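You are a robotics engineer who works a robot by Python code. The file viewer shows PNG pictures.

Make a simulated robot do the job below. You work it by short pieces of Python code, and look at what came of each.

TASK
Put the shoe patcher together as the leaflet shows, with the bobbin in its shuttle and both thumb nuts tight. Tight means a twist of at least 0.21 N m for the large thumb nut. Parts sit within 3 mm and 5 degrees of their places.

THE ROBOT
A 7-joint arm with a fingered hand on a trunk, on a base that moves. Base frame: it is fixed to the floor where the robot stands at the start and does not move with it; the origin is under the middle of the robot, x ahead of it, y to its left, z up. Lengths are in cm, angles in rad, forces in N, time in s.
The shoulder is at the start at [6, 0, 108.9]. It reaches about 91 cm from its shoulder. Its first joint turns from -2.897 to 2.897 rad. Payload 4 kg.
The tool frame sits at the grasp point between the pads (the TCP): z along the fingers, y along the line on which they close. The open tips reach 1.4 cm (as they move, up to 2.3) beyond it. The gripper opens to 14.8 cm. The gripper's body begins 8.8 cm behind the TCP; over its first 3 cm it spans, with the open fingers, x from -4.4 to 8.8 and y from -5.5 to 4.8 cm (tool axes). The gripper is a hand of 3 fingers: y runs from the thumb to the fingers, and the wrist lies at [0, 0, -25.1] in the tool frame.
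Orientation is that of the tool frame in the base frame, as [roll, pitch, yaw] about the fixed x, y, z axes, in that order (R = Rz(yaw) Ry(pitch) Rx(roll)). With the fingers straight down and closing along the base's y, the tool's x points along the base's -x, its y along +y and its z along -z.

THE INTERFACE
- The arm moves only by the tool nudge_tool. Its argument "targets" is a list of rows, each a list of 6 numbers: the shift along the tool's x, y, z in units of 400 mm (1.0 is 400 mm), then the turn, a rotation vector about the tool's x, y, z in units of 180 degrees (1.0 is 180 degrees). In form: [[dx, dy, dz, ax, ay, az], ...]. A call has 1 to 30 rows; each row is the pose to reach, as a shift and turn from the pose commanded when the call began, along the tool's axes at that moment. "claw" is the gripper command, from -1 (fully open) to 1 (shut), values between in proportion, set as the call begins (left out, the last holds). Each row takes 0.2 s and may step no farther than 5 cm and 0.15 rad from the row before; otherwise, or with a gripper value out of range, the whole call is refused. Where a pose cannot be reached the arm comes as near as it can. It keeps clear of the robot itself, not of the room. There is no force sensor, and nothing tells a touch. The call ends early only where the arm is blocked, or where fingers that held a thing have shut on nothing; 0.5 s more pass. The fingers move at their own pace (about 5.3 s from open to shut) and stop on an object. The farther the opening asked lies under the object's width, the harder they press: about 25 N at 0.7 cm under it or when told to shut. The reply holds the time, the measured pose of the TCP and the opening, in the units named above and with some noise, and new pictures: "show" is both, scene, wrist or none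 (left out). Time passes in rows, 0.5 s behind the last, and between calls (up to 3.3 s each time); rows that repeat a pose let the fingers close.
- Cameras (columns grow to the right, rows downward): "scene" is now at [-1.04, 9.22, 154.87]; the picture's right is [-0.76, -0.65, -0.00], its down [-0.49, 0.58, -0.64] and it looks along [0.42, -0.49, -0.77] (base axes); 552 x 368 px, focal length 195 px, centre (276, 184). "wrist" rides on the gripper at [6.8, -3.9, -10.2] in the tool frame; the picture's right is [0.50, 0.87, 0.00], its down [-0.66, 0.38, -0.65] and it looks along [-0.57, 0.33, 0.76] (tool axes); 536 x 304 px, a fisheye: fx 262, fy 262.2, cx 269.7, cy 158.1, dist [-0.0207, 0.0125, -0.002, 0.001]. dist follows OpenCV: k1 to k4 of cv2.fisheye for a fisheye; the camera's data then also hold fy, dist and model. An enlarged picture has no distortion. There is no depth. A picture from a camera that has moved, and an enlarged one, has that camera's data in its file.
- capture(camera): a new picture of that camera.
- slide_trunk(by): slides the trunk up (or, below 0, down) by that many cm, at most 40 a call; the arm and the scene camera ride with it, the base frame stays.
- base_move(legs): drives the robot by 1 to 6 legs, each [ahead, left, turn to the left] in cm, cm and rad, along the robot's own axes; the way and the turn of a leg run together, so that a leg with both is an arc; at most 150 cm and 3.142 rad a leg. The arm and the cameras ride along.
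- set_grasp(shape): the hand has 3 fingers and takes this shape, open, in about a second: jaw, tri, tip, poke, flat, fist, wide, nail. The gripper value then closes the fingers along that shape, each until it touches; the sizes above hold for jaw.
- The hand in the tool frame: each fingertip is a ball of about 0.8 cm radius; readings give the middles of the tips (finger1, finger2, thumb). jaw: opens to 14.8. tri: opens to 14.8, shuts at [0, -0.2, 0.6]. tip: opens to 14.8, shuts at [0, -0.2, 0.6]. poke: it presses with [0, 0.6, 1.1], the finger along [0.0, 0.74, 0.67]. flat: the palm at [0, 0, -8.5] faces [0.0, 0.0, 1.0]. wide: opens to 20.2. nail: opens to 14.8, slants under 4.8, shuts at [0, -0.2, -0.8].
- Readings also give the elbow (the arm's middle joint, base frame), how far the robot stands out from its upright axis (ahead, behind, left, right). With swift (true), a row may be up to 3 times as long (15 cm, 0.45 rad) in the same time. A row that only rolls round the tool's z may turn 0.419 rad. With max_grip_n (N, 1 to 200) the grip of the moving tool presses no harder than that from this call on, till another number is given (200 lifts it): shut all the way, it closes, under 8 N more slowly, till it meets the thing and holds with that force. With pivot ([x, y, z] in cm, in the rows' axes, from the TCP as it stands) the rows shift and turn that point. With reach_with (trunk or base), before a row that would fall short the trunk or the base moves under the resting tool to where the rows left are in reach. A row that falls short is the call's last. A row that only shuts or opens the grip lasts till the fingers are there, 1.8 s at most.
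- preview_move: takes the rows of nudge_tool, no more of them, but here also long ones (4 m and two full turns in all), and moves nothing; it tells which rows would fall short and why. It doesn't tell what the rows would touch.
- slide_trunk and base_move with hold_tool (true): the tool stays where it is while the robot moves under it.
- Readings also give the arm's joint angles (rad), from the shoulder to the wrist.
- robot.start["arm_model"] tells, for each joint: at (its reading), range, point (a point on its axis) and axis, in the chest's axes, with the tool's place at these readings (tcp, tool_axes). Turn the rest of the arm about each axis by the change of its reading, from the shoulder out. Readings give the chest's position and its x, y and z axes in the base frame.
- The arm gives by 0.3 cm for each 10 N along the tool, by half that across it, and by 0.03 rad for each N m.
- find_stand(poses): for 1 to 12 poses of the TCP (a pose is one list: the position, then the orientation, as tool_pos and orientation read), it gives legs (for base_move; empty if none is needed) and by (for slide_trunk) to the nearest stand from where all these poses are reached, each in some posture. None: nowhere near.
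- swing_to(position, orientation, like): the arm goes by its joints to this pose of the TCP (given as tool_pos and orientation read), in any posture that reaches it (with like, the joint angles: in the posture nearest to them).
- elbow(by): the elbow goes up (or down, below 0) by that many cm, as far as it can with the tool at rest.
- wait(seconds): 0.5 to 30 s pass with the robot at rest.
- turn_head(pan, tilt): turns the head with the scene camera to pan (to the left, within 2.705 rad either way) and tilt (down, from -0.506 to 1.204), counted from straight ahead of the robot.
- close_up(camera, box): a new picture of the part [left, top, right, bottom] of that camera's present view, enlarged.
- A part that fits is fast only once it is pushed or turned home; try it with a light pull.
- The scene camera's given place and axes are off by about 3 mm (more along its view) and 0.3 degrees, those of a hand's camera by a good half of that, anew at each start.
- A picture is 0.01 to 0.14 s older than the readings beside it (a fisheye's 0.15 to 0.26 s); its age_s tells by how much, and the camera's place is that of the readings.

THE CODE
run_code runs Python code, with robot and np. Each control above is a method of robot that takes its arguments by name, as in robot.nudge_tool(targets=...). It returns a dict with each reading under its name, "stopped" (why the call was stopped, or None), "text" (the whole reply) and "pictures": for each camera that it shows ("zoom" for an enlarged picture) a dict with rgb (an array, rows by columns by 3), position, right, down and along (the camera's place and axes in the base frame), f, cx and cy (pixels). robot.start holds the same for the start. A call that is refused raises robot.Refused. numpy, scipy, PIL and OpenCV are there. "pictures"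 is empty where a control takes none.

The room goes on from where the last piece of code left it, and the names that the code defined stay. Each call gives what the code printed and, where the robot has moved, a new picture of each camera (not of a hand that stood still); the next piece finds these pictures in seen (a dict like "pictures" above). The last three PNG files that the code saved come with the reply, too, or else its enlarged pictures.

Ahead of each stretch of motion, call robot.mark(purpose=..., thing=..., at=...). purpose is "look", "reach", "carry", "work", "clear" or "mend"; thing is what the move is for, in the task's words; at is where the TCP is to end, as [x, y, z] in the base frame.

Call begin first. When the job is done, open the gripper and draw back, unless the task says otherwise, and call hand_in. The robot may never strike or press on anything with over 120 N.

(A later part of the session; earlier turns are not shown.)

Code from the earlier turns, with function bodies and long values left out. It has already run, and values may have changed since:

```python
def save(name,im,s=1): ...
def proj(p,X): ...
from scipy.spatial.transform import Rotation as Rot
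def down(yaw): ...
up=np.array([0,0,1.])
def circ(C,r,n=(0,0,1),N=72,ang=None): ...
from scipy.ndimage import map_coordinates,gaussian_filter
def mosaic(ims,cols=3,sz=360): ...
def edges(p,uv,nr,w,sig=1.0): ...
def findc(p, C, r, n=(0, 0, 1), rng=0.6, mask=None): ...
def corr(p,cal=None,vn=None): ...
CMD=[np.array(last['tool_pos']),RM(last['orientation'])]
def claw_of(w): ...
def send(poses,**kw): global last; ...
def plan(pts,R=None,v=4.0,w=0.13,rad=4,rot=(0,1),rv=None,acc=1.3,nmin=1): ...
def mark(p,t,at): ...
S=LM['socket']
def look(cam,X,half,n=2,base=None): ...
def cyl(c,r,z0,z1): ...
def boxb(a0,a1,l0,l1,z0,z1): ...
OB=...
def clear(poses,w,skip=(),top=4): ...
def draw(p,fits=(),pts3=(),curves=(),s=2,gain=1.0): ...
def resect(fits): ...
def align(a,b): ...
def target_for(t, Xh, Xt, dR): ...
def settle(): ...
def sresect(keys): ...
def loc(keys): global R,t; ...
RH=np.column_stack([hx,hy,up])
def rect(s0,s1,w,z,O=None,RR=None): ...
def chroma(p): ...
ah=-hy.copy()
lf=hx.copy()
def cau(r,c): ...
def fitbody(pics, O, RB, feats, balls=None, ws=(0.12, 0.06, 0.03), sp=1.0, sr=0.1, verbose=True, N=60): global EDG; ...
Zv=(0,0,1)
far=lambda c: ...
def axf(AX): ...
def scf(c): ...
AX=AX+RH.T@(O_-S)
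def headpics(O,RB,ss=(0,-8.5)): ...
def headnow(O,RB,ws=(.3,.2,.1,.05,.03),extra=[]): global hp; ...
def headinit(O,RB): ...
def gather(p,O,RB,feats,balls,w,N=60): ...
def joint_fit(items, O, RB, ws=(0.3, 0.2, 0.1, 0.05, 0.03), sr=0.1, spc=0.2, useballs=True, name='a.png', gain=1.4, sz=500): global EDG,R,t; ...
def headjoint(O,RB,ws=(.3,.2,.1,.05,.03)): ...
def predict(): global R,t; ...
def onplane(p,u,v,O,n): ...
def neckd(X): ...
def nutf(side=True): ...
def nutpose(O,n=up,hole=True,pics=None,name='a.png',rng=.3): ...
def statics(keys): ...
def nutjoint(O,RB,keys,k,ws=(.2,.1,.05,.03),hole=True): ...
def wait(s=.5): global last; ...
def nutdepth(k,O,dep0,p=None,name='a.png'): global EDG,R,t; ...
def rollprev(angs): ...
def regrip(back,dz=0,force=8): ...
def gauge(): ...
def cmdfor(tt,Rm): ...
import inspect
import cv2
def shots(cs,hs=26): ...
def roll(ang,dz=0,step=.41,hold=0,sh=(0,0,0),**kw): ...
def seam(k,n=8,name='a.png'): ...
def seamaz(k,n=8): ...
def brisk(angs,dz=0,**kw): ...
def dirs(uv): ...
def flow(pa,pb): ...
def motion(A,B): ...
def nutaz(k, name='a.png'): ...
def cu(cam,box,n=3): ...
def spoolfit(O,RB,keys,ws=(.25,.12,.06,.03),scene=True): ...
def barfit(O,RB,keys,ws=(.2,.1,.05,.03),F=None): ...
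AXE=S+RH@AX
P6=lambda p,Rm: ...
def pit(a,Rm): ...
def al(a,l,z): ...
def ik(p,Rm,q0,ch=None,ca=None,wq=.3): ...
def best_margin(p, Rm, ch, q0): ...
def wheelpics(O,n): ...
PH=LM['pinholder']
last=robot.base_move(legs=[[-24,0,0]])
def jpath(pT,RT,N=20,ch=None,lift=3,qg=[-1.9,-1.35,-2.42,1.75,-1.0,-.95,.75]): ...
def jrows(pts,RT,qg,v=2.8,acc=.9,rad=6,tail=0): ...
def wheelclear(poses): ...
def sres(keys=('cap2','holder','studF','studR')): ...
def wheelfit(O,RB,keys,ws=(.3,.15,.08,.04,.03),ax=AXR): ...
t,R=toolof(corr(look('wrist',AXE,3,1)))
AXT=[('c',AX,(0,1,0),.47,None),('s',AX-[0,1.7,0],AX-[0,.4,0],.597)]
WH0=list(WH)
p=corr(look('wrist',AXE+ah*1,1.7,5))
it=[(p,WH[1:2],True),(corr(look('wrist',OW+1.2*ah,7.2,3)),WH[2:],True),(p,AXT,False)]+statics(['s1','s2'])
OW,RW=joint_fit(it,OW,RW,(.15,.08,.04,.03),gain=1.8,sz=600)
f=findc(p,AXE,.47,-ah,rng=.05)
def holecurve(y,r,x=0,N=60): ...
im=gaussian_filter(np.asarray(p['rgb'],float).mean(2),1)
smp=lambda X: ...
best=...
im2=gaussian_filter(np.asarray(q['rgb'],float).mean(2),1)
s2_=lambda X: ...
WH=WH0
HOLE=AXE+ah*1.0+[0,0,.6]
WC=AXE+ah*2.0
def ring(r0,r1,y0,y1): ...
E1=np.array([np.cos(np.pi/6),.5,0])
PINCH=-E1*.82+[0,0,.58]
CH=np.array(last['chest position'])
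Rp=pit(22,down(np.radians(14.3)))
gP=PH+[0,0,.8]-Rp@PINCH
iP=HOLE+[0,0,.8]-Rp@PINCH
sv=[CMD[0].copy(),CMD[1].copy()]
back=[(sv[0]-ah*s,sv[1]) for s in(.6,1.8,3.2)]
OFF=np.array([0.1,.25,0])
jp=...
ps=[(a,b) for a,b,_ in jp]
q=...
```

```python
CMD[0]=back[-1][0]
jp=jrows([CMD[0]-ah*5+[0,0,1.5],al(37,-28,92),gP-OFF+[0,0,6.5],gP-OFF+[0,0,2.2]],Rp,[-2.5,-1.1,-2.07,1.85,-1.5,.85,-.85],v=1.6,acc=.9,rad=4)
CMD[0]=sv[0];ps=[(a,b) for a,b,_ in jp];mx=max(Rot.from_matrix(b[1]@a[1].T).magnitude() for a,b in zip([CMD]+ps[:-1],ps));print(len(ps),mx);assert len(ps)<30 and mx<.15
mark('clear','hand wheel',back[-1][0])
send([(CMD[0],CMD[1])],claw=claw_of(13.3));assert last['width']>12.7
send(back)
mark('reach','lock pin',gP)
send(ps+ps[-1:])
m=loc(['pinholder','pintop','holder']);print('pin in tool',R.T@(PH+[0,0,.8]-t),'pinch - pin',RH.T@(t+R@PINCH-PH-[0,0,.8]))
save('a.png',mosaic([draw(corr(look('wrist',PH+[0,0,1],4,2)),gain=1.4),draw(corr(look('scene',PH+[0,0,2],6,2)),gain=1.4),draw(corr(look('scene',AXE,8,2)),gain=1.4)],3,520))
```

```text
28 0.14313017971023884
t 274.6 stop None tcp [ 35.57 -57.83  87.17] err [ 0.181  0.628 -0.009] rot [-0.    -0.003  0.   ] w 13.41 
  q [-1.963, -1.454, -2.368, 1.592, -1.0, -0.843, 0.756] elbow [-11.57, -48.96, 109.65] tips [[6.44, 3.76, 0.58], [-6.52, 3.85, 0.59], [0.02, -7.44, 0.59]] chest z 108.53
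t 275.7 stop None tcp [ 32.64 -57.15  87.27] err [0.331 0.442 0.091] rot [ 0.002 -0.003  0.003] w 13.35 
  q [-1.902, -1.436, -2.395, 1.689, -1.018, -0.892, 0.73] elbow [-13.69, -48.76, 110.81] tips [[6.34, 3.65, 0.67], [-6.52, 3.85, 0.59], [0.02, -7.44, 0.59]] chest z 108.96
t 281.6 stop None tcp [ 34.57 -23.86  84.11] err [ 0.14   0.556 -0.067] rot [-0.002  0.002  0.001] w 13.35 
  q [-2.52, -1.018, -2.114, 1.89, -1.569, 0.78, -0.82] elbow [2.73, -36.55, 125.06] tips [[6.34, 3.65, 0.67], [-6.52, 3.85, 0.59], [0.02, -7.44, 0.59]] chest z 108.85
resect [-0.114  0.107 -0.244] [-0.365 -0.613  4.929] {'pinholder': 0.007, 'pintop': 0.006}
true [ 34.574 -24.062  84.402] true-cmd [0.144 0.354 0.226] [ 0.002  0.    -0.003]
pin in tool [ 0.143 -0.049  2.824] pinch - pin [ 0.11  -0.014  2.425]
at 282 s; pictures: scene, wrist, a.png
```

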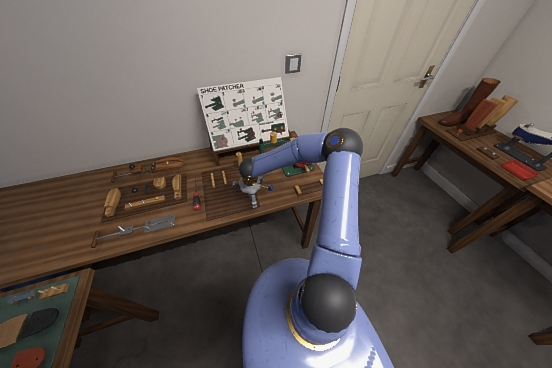

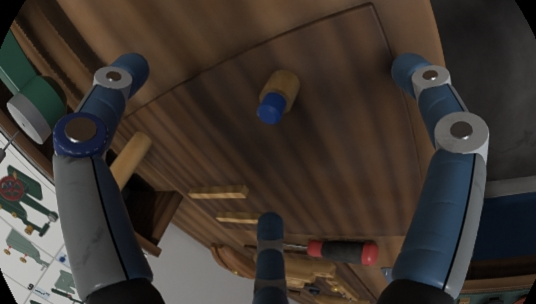

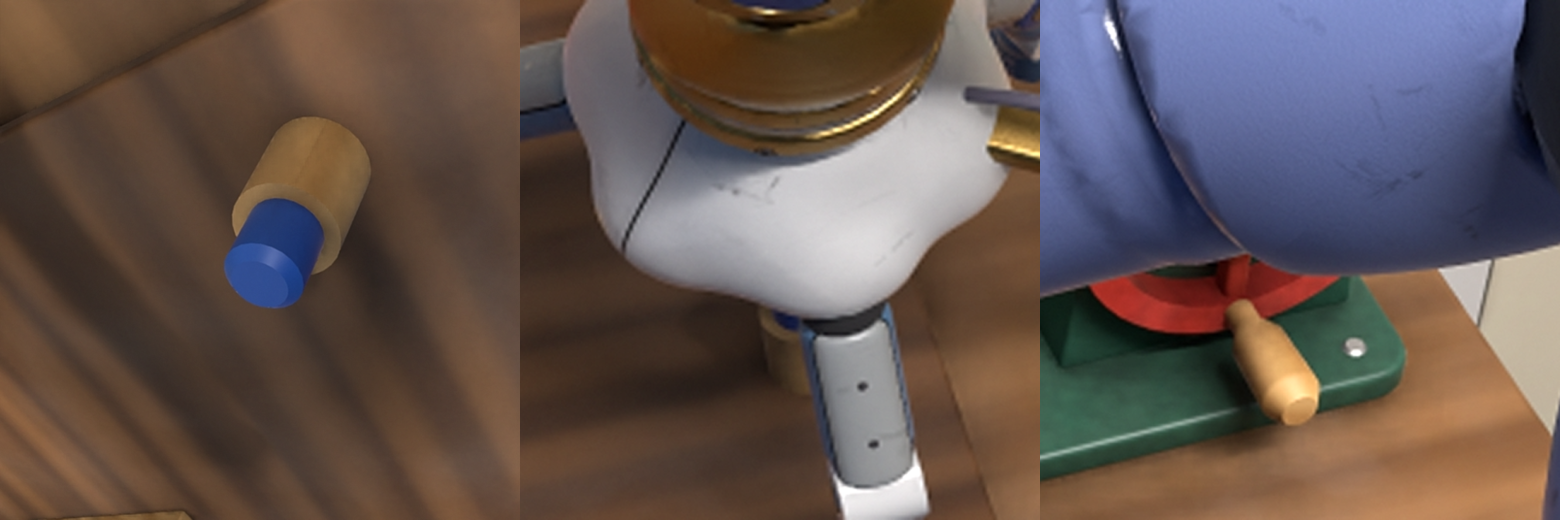

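```python
print(clear(ps,13.3,top=4))
PINK=[('c',(0,0,0),Zv,.498,None),('c',(0,0,-.2),Zv,.697,None),('c',(0,0,-1.4),Zv,.697,.15),('s',(0,0,-.3),(0,0,-1.3),.697)]
cH=RH.T@(PH-S);HOLD=[('c',cH,Zv,.996,-.3),('c',cH-[0,0,2.0],Zv,.996,.15),('s',cH-[0,0,.1],cH-[0,0,1.9],.996)]
CPRI=np.array([.002,.002,.003])
def pinhold(O,RB,ws=(.12,.06,.03)):
    p=corr(look('wrist',PH+[0,0,-.2],1.8,5))
    O,RB=joint_fit([(p,PINK,True),(p,HOLD,False)],O,RB,ws,sz=800,gain=1.8,sr=.03)
    print('pin top - holder',O-PH,'axis',RB[:,2],'pinch - holder axis',RH.T@(t+R@PINCH-PH),'pinch - pin',RH.T@(t+R@PINCH-O+.6*RB[:,2]));return O,RB
OP,RP=pinhold(PH+[0,0,1.4],np.eye(3))
```

```text
[('table', (1.12, 'f1', 27)), ('rest', (1.82, 'th', 1)), ('rim', (2.59, 'f1', 0)), ('plate', (3.22, 'th', 0))]
joint d [ 0.012  0.007 -0.015] rot [-0.002  0.001 -0.   ] cam [-0.134  0.043 -0.15 ] [-2.576 -2.751  3.56 ] sd [0.016 0.007 0.019 0.002 0.003 0.03 ] 
  n [161, 83] med [0.22, 0.21] true-cmd [0.207 0.374 0.151]
pin top - holder [0.012 0.007 1.385] axis [0.001 0.002 1.   ] pinch - holder axis [ 0.149 -0.069  3.151] pinch - pin [ 0.14  -0.06   2.366]
at 282 s; pictures: a.png
```

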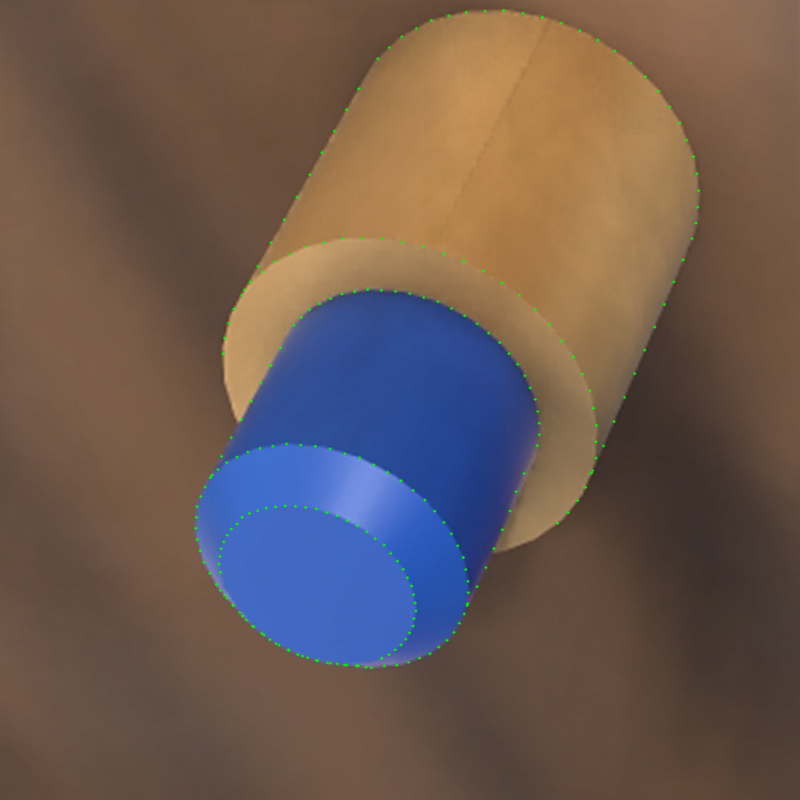

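```python
TO=np.array([.13,-.05,0]);PINCH=-E1*.82+[0,0,.58]+TO
d=PH+[0,0,.85]-(t+R@PINCH);print(RH.T@d);c0=CMD[0].copy();dprev=t-CMD[0]
us=np.r_[np.linspace(.02,.3,14),.42,.56,.7,.84,.95,1,1]
send([(c0+np.r_[d[:2]*min(1,(i+1)/12),d[2]*u],CMD[1]) for i,u in enumerate(us)],claw=claw_of(2.7),max_grip_n=12)
predict();OP,RP=pinhold(OP,RP,ws=(.2,.12,.06,.03))
tp=(np.array(last['fingertips'])+TO)@R.T+t;print((tp-PH)@RH)
save('b.png',draw(corr(look('wrist',PH+[0,0,.8],3,3)),gain=1.6))
```

```text
[-0.041 -0.012 -2.267]
t 287.8 stop None tcp [ 34.53 -23.91  81.83] err [ 0.099  0.549 -0.079] rot [-0.001 -0.002 -0.001] w 2.73 
  q [-2.512, -1.1, -2.1, 1.885, -1.665, 0.813, -0.778] elbow [3.09, -37.37, 122.26] tips [[1.74, 1.08, 0.57], [-1.9, 0.93, 0.63], [0.0, -2.05, 0.59]] chest z 108.82
joint d [-0.024 -0.015  0.022] rot [ 0.005 -0.005 -0.   ] cam [-0.163  0.007  0.016] [-0.03   1.179 -0.162] sd [0.019 0.01  0.019 0.003 0.003 0.03 ] 
  n [148, 61] med [0.19, 0.2] true-cmd [0.178 0.413 0.028]
pin top - holder [-0.013 -0.008  1.407] axis [-0.004 -0.002  1.   ] pinch - holder axis [0.028 0.038 0.729] pinch - pin [ 0.037  0.03  -0.078]
[[ 0.094  2.7   -0.337]
 [ 1.783 -0.316  0.816]
 [-1.748 -0.154  0.797]]
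at 288 s; pictures: scene, wrist, a.png, b.png
```

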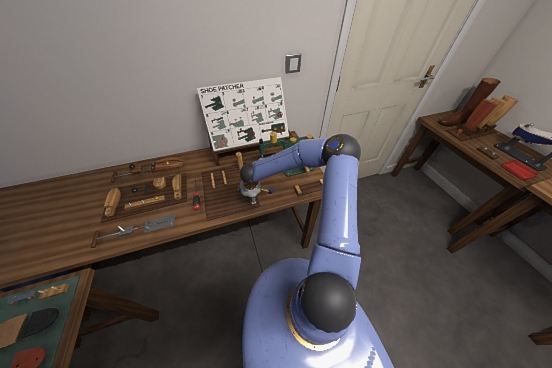

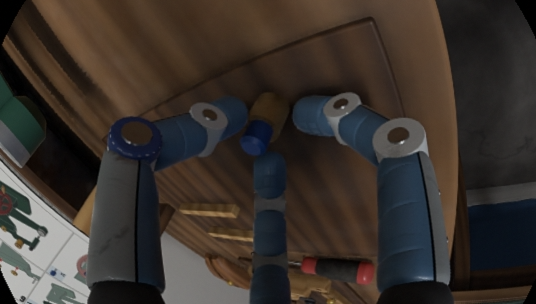

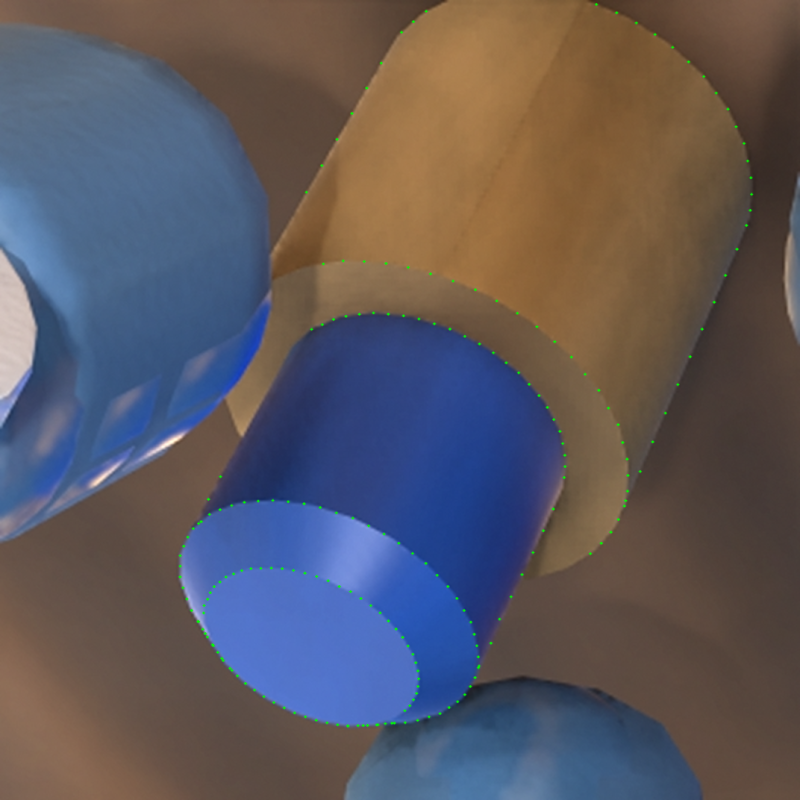

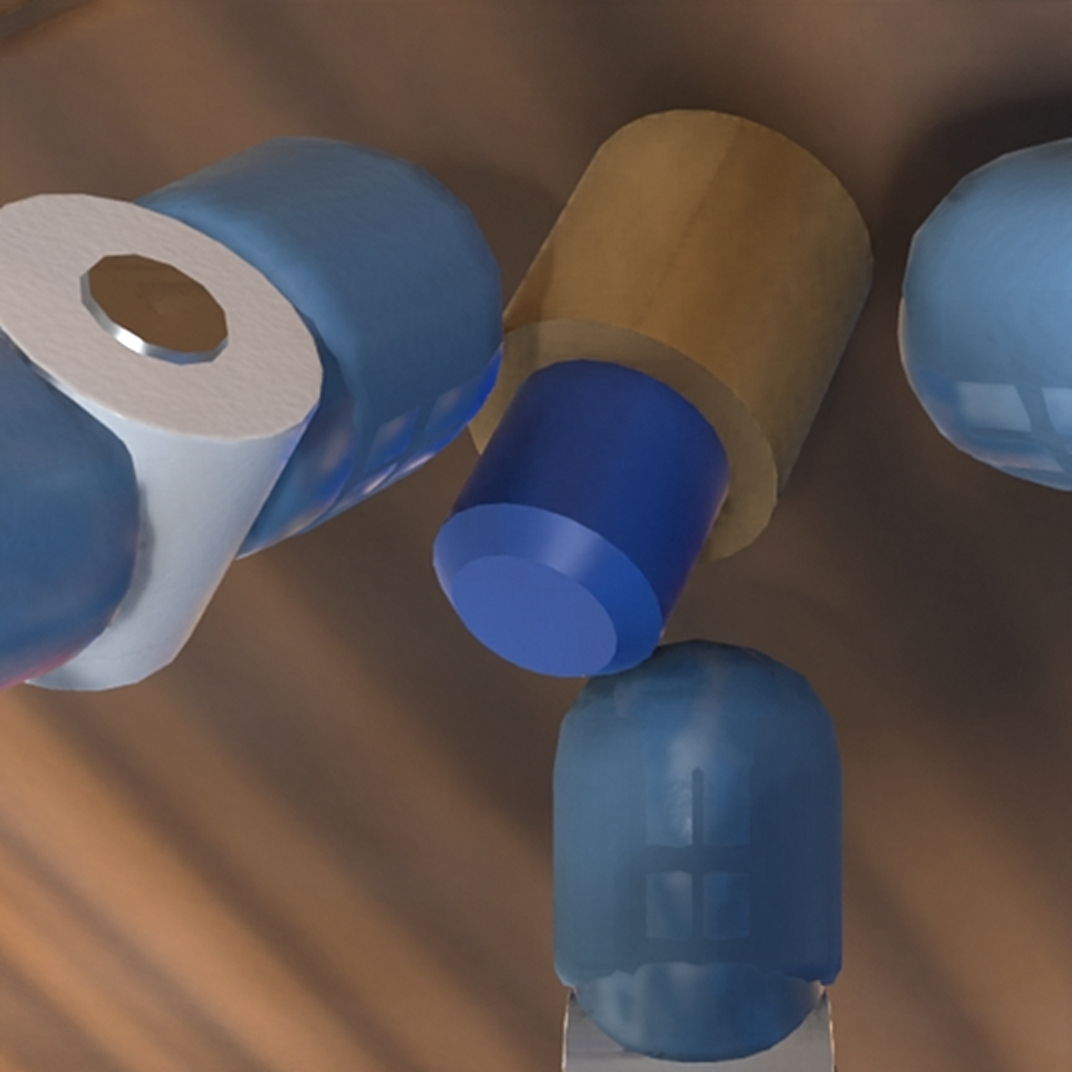

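```python
c=CMD[0]+RH@[-.02,-.07,.1];dprev=t-CMD[0]
send([(c,CMD[1])]*3,claw=claw_of(1.35),max_grip_n=8)
predict();OP,RP=pinhold(OP,RP,ws=(.15,.08,.04,.03))
tp=(np.array(last['fingertips'])+TO)@R.T+t;print((tp-PH)@RH)
save('b.png',draw(corr(look('wrist',PH+[0,0,.8],3,3)),gain=1.6))
```

```text
t 288.9 stop None tcp [ 34.54 -23.95  81.94] err [ 0.047  0.547 -0.069] rot [-0.002 -0.    -0.001] w 1.74 
  q [-2.512, -1.1, -2.1, 1.885, -1.663, 0.815, -0.78] elbow [2.91, -37.51, 122.91] tips [[0.97, 0.56, 0.46], [-1.26, 0.82, 0.52], [-0.02, -1.6, 0.46]] chest z 108.82
joint d [-0.065  0.028  0.001] rot [ 0.001  0.001 -0.001] cam [-0.102  0.029  0.036] [0.152 0.141 0.002] sd [0.027 0.013 0.027 0.004 0.003 0.03 ] 
  n [111, 26] med [0.22, 0.11] true-cmd [ 0.127  0.459 -0.019]
pin top - holder [-0.078  0.02   1.408] axis [-0.003 -0.004  1.   ] pinch - holder axis [0.038 0.03  0.781] pinch - pin [ 0.036 -0.05  -0.027]
[[ 0.039  1.873  0.164]
 [ 1.378  0.179  0.783]
 [-1.338  0.079  0.893]]
at 289 s; pictures: scene, wrist, a.png, b.png
```

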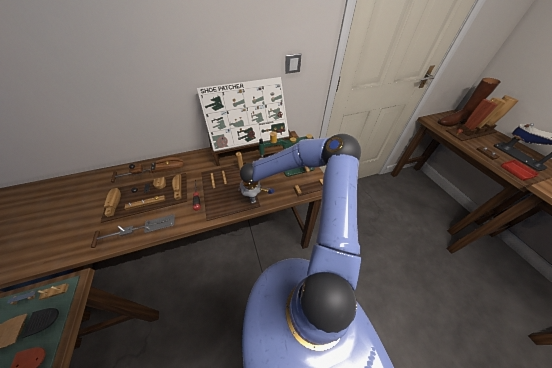

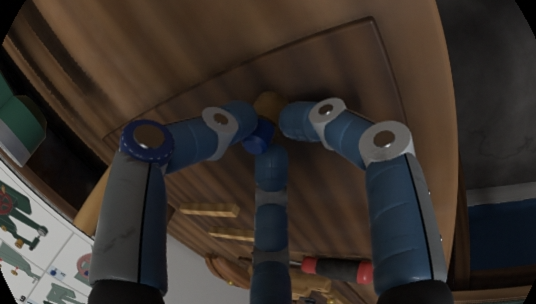

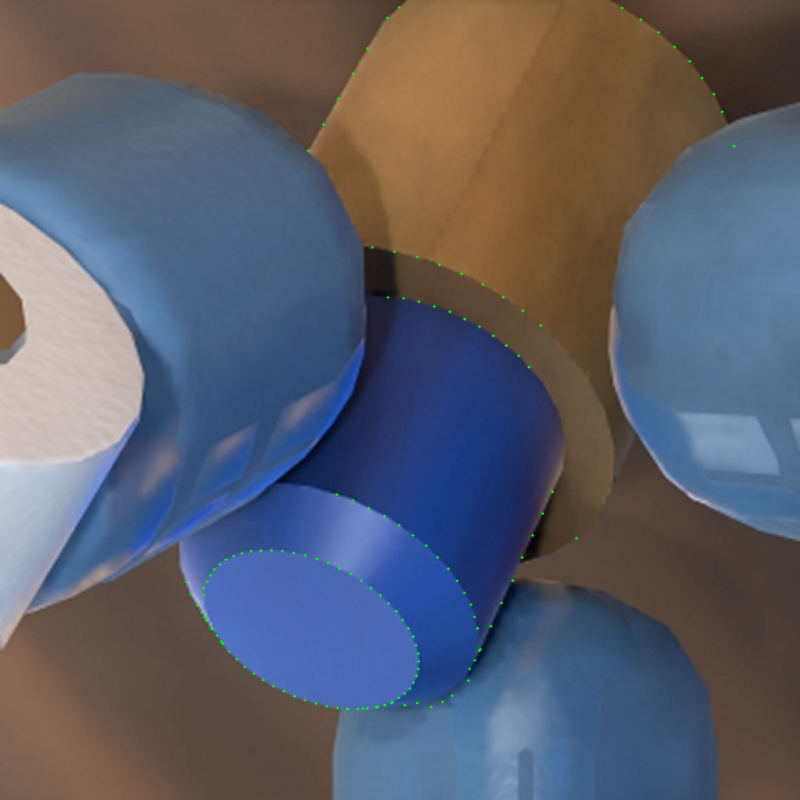

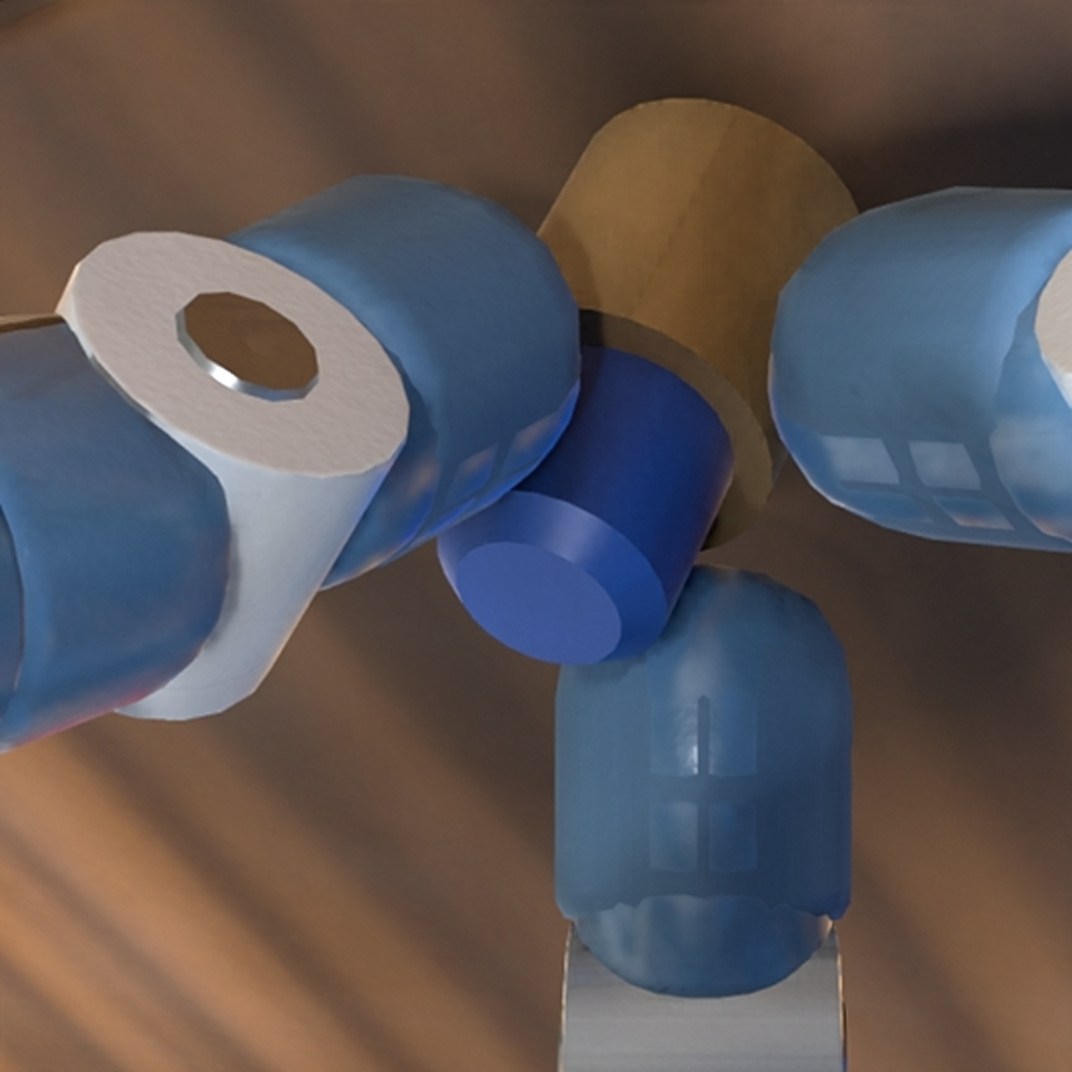

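```python
mark('carry','lock pin',iP)
c=CMD[0].copy();dprev=t-CMD[0];Pt=R.T@(OP-t);print(Pt)
send([(c+[0,0,z]+ah*.05,CMD[1]) for z in(.3,.75,1.1,1.1)])
predict()
p=corr(look('wrist',PH+[0,0,.6],2.0,5))
OP,RP=joint_fit([(p,PINK,True),(p,HOLD,False)],t+R@Pt,RP,(.15,.08,.04,.03),sz=800,gain=1.8,sr=.05);print(OP-PH,RH.T@RP[:,2],R.T@(OP-t))
tp=(np.array(last['fingertips'])+TO)@R.T+t;print((tp-OP)@RH)
```

```text
[-0.723 -0.589 -0.02 ]
t 289.8 stop None tcp [ 34.73 -23.92  83.03] err [ 0.189  0.591 -0.079] rot [-0.002 -0.    -0.001] w 1.68 
  q [-2.503, -1.082, -2.079, 1.881, -1.63, 0.826, -0.806] elbow [3.08, -37.7, 122.91] tips [[0.67, 0.38, 0.27], [-1.14, 0.78, 0.52], [-0.02, -1.6, 0.46]] chest z 108.82
joint d [-0.138  0.018 -0.09 ] rot [-0.044 -0.041 -0.001] cam [ 0.035 -0.081  0.065] [ 0.187  0.085 -0.19 ] sd [0.025 0.01  0.025 0.004 0.004 0.05 ] 
  n [111, 46] med [0.19, 0.14] true-cmd [ 0.171  0.468 -0.158]
[-0.168  0.025  2.418] [0.027 0.053 0.998] [-0.576 -0.551 -0.132]
[[ 0.075  1.361 -0.985]
 [ 1.325 -0.001 -0.706]
 [-1.296 -0.18  -0.563]]
at 290 s; pictures: scene, wrist, a.png
```

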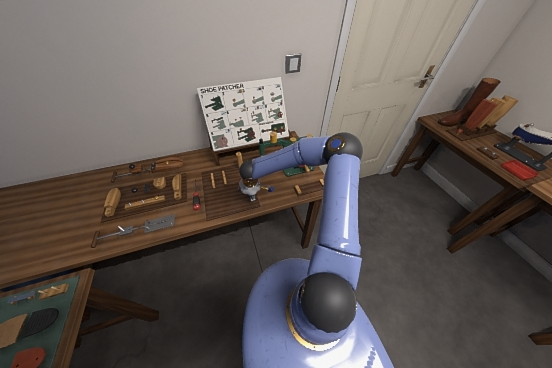

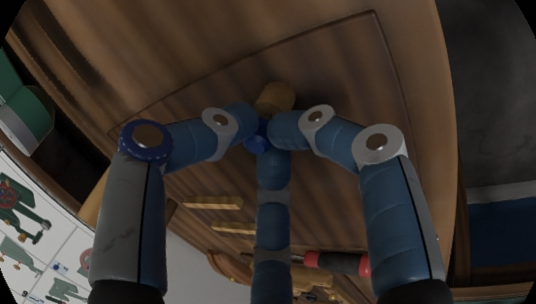

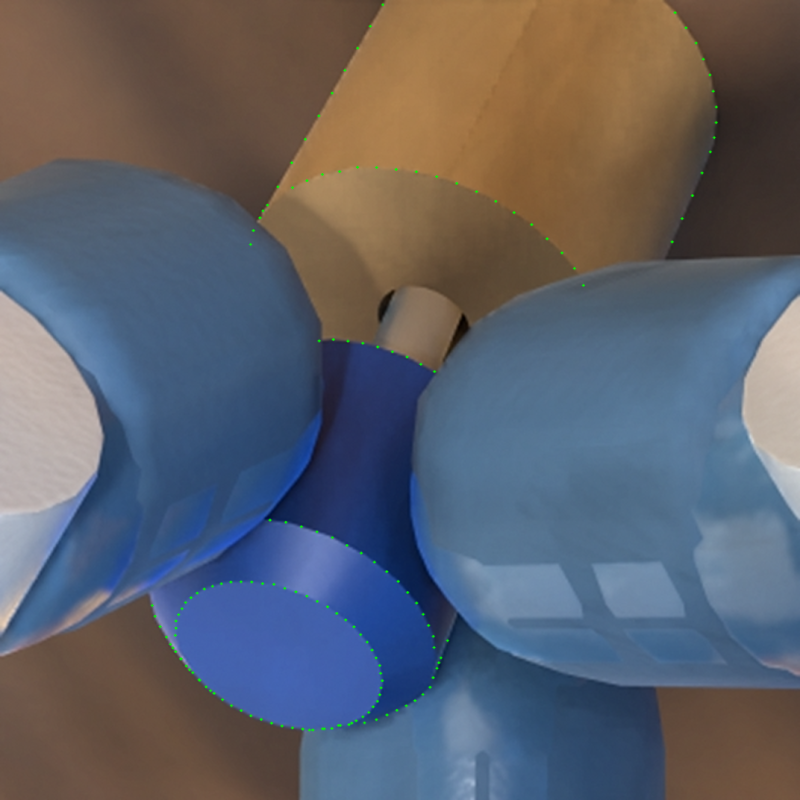

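```python
c=CMD[0].copy();dprev=t-CMD[0];Pt=R.T@(OP-t)
send([(c+[0,0,z]+ah*s,CMD[1]) for z,s in((.1,.12),(.5,.14),(1.1,.14),(1.7,.14),(2.0,.14),(2.0,.14))])
predict()
PINS=[('s',(0,0,-1.6),(0,0,-2.7),.2)]
p=corr(look('wrist',PH+[0,0,1.8],2.6,5))
OP,RP=joint_fit([(p,PINK,True),(p,HOLD,False)],t+R@Pt,RP,(.2,.1,.05,.03),sz=900,gain=1.8,sr=.1);print(OP-PH,RH.T@RP[:,2],R.T@(OP-t))
tp=(np.array(last['fingertips'])+TO)@R.T+t;print((tp-OP)@RH)
```

```text
t 291.3 stop None tcp [ 34.83 -24.04  85.06] err [ 0.155  0.509 -0.049] rot [-0.002 -0.    -0.001] w 1.49 
  q [-2.485, -1.052, -2.044, 1.88, -1.576, 0.845, -0.846] elbow [2.56, -37.46, 124.05] tips [[0.71, 0.49, 0.24], [-1.18, 0.64, 0.49], [-0.04, -1.49, 0.55]] chest z 108.82
joint d [ 0.136 -0.087  0.086] rot [ 0.04   0.001 -0.001] cam [-0.035  0.004  0.01 ] [-0.473  0.737  0.104] sd [0.022 0.012 0.022 0.007 0.004 0.1  ] 
  n [91, 70] med [0.21, 0.16] true-cmd [ 0.23   0.445 -0.045]
[ 0.103 -0.1    4.504] [-0.011  0.041  0.999] [-0.62  -0.623 -0.073]
[[ 0.191  1.548 -0.963]
 [ 1.265  0.005 -0.611]
 [-1.15  -0.087 -0.635]]
at 291 s; pictures: scene, wrist, a.png
```

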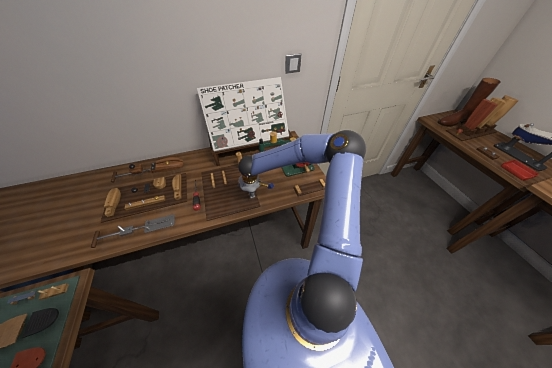

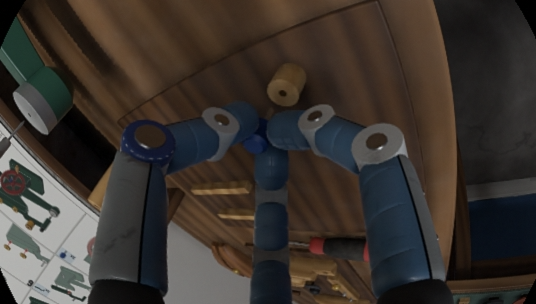

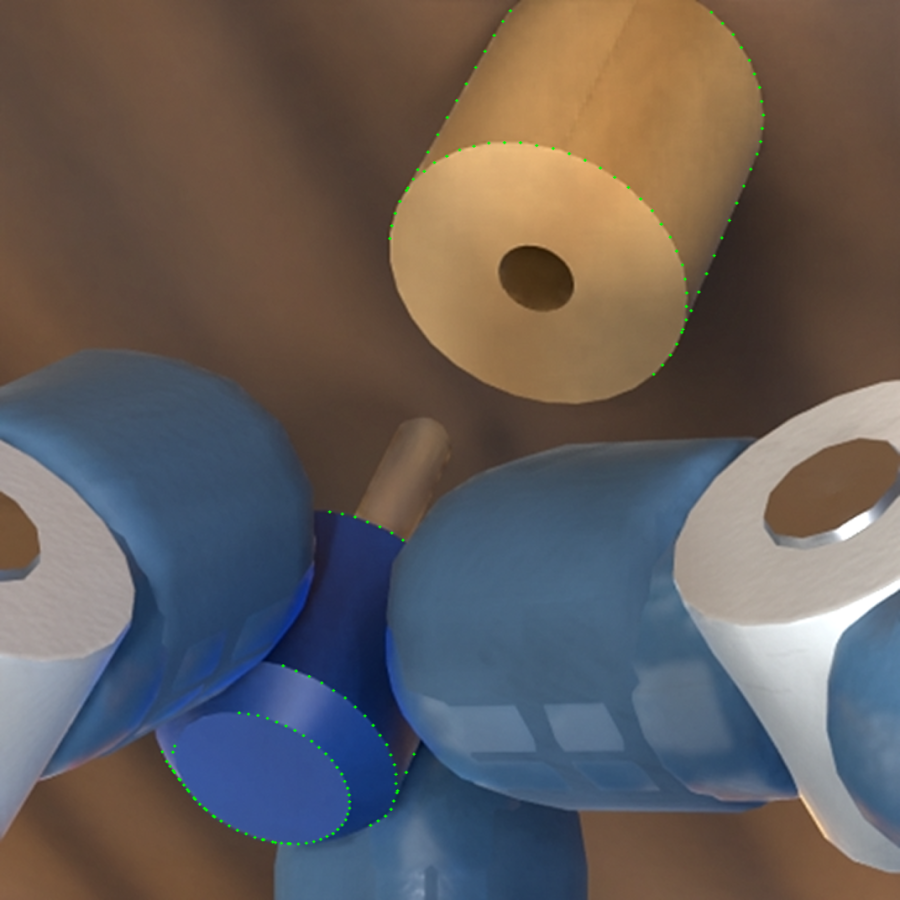

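```python
dprev=t-CMD[0];Pt=R.T@(OP-t);Nt=R.T@RP[:,2]
dR=align(RP[:,2],up);c,R1=target_for(t,OP,HOLE+[0,0,4.3]-ah*.2,dR)
pts=[CMD[0]+[0,0,2.5]-lf*1.5,al(41,-32,92.5),c-ah*2.5+lf*2+[0,0,.8],c]
ps=plan(pts,R1,rad=4,v=3.2,acc=.9);OB.pop('pin',None)
print(len(ps),clear([(p_+dprev+R_@TO,R_) for p_,R_ in ps],1.5,top=4));tx=send(ps,preview=True);print(tx);assert 'every row' in tx
send(ps+ps[-1:]);predict()
save('a.png',mosaic([draw(corr(look('wrist',HOLE+[0,0,1.5],4.5,3)),gain=1.6),draw(corr(look('scene',HOLE+[0,0,2],6,3)),gain=1.5)],2,700))
```

```text
15 [('rim', (0.88, 'th', 14)), ('spokes', (1.49, 'th', 14)), ('top', (2.23, 'th', 14)), ('axle', (2.32, 'f1', 14))]
every row is in reach
fingertips at the last pose, as now bent (base frame): [[31.8, -56.9, 91.2], [33.6, -56.2, 91.4], [33.0, -58.6, 91.4]]
t 294.8 stop None tcp [ 32.39 -57.13  91.66] err [ 0.191  0.426 -0.081] rot [-0.002 -0.004  0.008] w 1.33 
  q [-2.098, -1.236, -1.883, 1.213, -1.189, 1.068, -1.993] elbow [-7.12, -45.53, 118.89] tips [[0.82, 0.48, 0.42], [-1.16, 0.67, 0.6], [0.01, -1.58, 0.58]] chest z 108.82
at 295 s; pictures: scene, wrist, a.png
```

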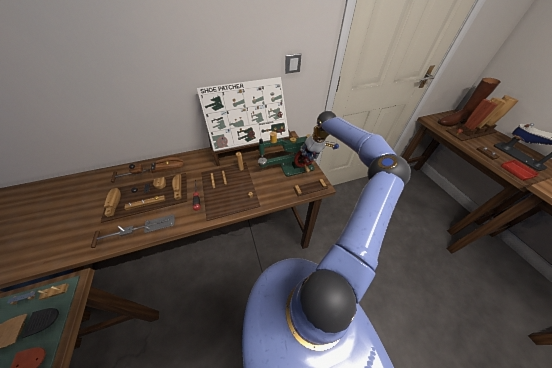

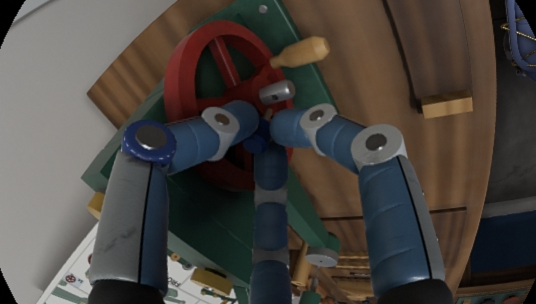

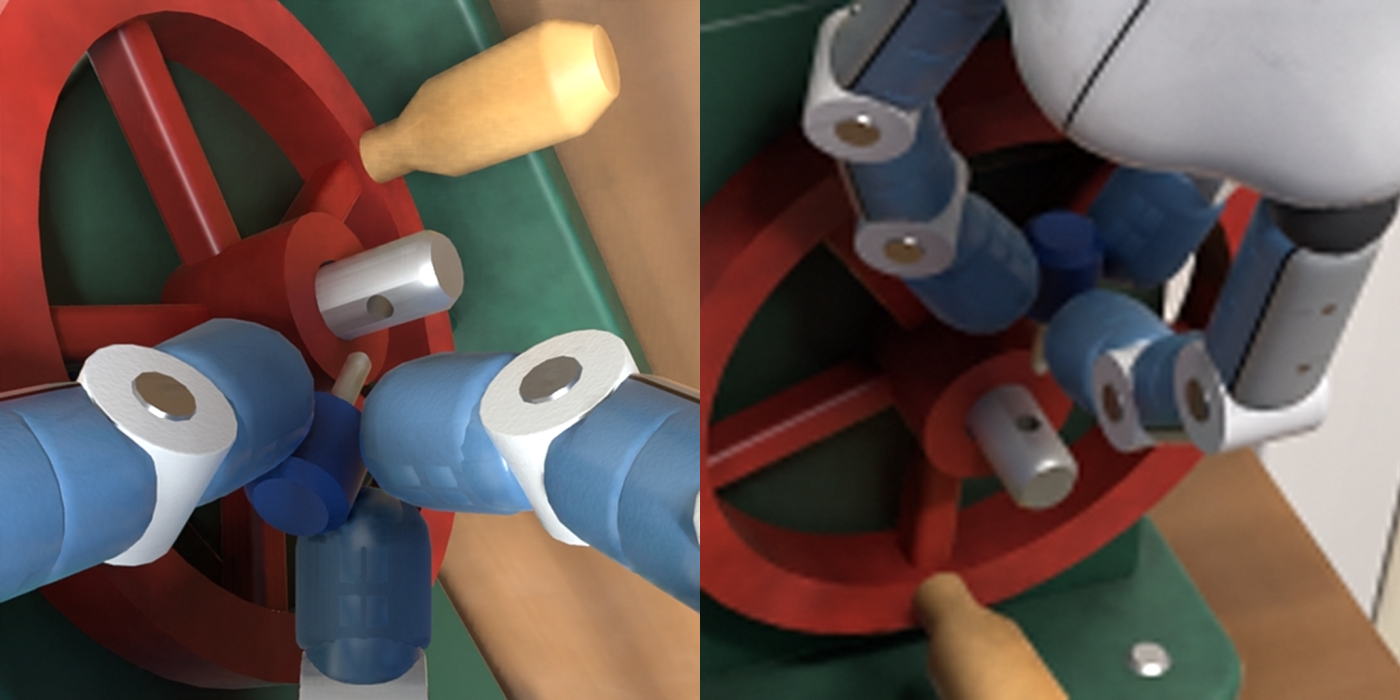

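```python
sres(('cap2','holder','studF','pinholder'))
hc=(holecurve(-1.,.22,N=16)-S)@RH;HL=[('l',hc[i]*.7+hc[(i+1)%16]*.3,hc[i]*.3+hc[(i+1)%16]*.7) for i in range(0,16,2)]
AXW=[('c',AX,(0,1,0),.475,None),('s',AX-[0,1.7,0],AX-[0,.4,0],.597)]
SHF=[('s',(0,0,-2.3),(0,0,-2.9),.198),('s',(0,0,-2.35),(0,0,-2.85),.198)]
def boost(p):
    q={k:v for k,v in p.items() if not isinstance(k,tuple)};q['rgb']=np.sqrt(np.asarray(p['rgb'],float)/255)*255;return q
def pinfit(O,RB,ws=(.25,.12,.06,.03,.02),hole=True,shaft=True,keys=['s1']):
    n=RB[:,2];p=boost(corr(look('wrist',O-1.5*n,1.5,8)));a=corr(look('wrist',AXE+ah*.8,1.5,5));q=boost(corr(look('scene',O-1.5*n,2,10)))
    it=[(p,PINK+(SHF if shaft else []),True),(q,PINK[1:],True),(a,AXW+(HL if hole else []),False)]+statics(keys)
    O,RB=joint_fit(it,O,RB,ws,sz=560,gain=1.1,sr=.1);n=RB[:,2]
    print('tip - hole',RH.T@(O-3.15*n-HOLE),'axis',RH.T@n,'in tool',R.T@(O-t));return O,RB,p,q
a=corr(look('wrist',AXE+ah*.8,1.8,3));_=joint_fit([(a,AXW,False)]+statics(['s1']),OP,RP,(.4,.2,.1,.05),name=None)
OP,RP,pw_,ps_=pinfit(t+R@Pt,align(up,R@Nt))
```

```text
scene shift [0.035 0.038 0.302] res 0.02
joint d [0. 0. 0.] rot [0. 0. 0.] cam [0.007 0.074 0.001] [1.573 3.994 0.265] sd [1.  1.  1.  0.1 0.1 0.1] 
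  n [74, 40] med [0.2, 0.48] true-cmd [ 0.171  0.407 -0.005]
joint d [ 0.067 -0.005 -0.039] rot [ 0.    -0.016 -0.013] cam [-0.014  0.064 -0.029] [ 0.31   3.523 -0.563] sd [0.007 0.003 0.006 0.002 0.003 0.099] 
  n [118, 42, 136, 40] med [0.2, 1.72, 0.25, 0.39] true-cmd [0.155 0.394 0.018]
tip - hole [-0.028  0.127  1.154] axis [-0.001  0.017  1.   ] in tool [-0.68  -0.623  0.01 ]
at 295 s; pictures: a.png
```

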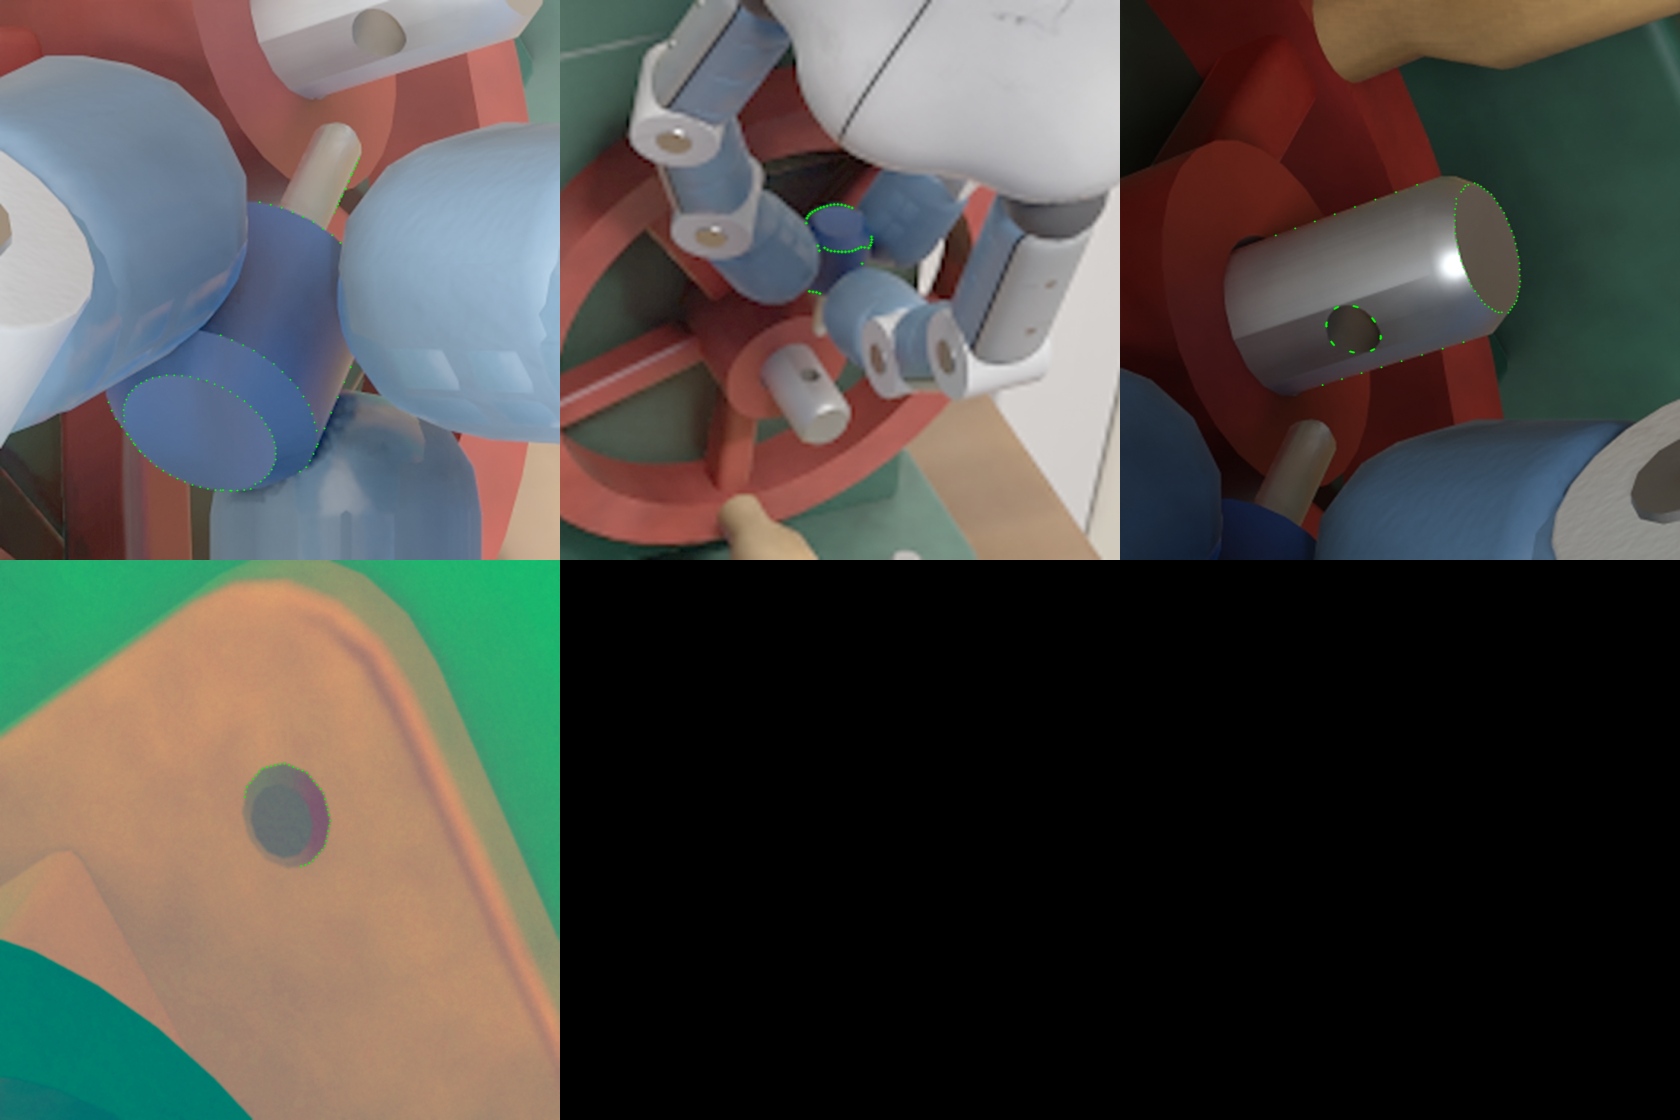

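```python
def overlay(p,O,RB,cen,half,Lp=3.15,out=700):
    n=RB[:,2];v=p['position']-O;v-=n*(v@n);v/=np.linalg.norm(v);s=np.cross(n,v)
    X=[circ(O,.498,n,40),circ(O-.2*n,.697,n,40),circ(O-1.4*n,.697,n,40),holecurve(-1,.22,N=24),circ(AXE,.475,-ah,30),circ(O-Lp*n,.13,n,16)]+[np.array([O-n*z+sg*s*.198 for z in np.arange(1.5,Lp-.05,.1)]) for sg in(1,-1)]
    uv=proj(p,np.vstack(X));c=proj(p,cen[None])[0];hp=half*p['f']/((cen-p['position'])@p['along']);k=out/2/hp
    Mx=np.array([[k,0,out/2-k*c[0]],[0,k,out/2-k*c[1]]]);im=cv2.warpAffine(np.clip(np.asarray(p['rgb'],float)*1.15,0,255).astype(np.uint8),Mx,(out,out),flags=cv2.INTER_CUBIC)
    for u in (uv-c)*k+out/2: cv2.circle(im,(int(round(u[0]*16)),int(round(u[1]*16))),14,(0,255,0),-1,cv2.LINE_AA,4)
    return im
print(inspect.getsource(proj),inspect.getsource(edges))
cen=HOLE+[0,0,2.1]
save('a.png',np.hstack([overlay(boost(corr(look('wrist',cen,2.2,6))),OP,RP,cen,2.2,out=800),overlay(ps_,OP,RP,cen,2.6,out=800)]))
```

```text
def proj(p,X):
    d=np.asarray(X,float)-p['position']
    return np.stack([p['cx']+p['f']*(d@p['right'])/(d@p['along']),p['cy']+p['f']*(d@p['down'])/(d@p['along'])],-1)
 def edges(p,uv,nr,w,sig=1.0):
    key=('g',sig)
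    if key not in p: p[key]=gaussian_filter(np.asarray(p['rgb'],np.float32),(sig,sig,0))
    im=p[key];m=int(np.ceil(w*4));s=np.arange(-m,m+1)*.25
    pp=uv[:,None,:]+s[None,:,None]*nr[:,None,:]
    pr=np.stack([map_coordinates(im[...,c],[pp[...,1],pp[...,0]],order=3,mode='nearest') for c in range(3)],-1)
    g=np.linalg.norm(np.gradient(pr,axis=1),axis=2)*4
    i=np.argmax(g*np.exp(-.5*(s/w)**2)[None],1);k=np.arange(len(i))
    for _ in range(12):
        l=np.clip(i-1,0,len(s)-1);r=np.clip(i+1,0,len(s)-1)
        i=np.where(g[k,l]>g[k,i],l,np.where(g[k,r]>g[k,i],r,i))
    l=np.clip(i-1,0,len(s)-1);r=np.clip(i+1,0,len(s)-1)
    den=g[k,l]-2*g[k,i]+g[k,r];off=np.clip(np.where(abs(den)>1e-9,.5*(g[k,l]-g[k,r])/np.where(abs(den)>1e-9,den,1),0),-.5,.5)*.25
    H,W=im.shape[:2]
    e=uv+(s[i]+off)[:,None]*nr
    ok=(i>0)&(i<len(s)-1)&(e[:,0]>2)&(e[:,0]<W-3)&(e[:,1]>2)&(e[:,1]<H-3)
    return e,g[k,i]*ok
at 295 s; pictures: a.png
```

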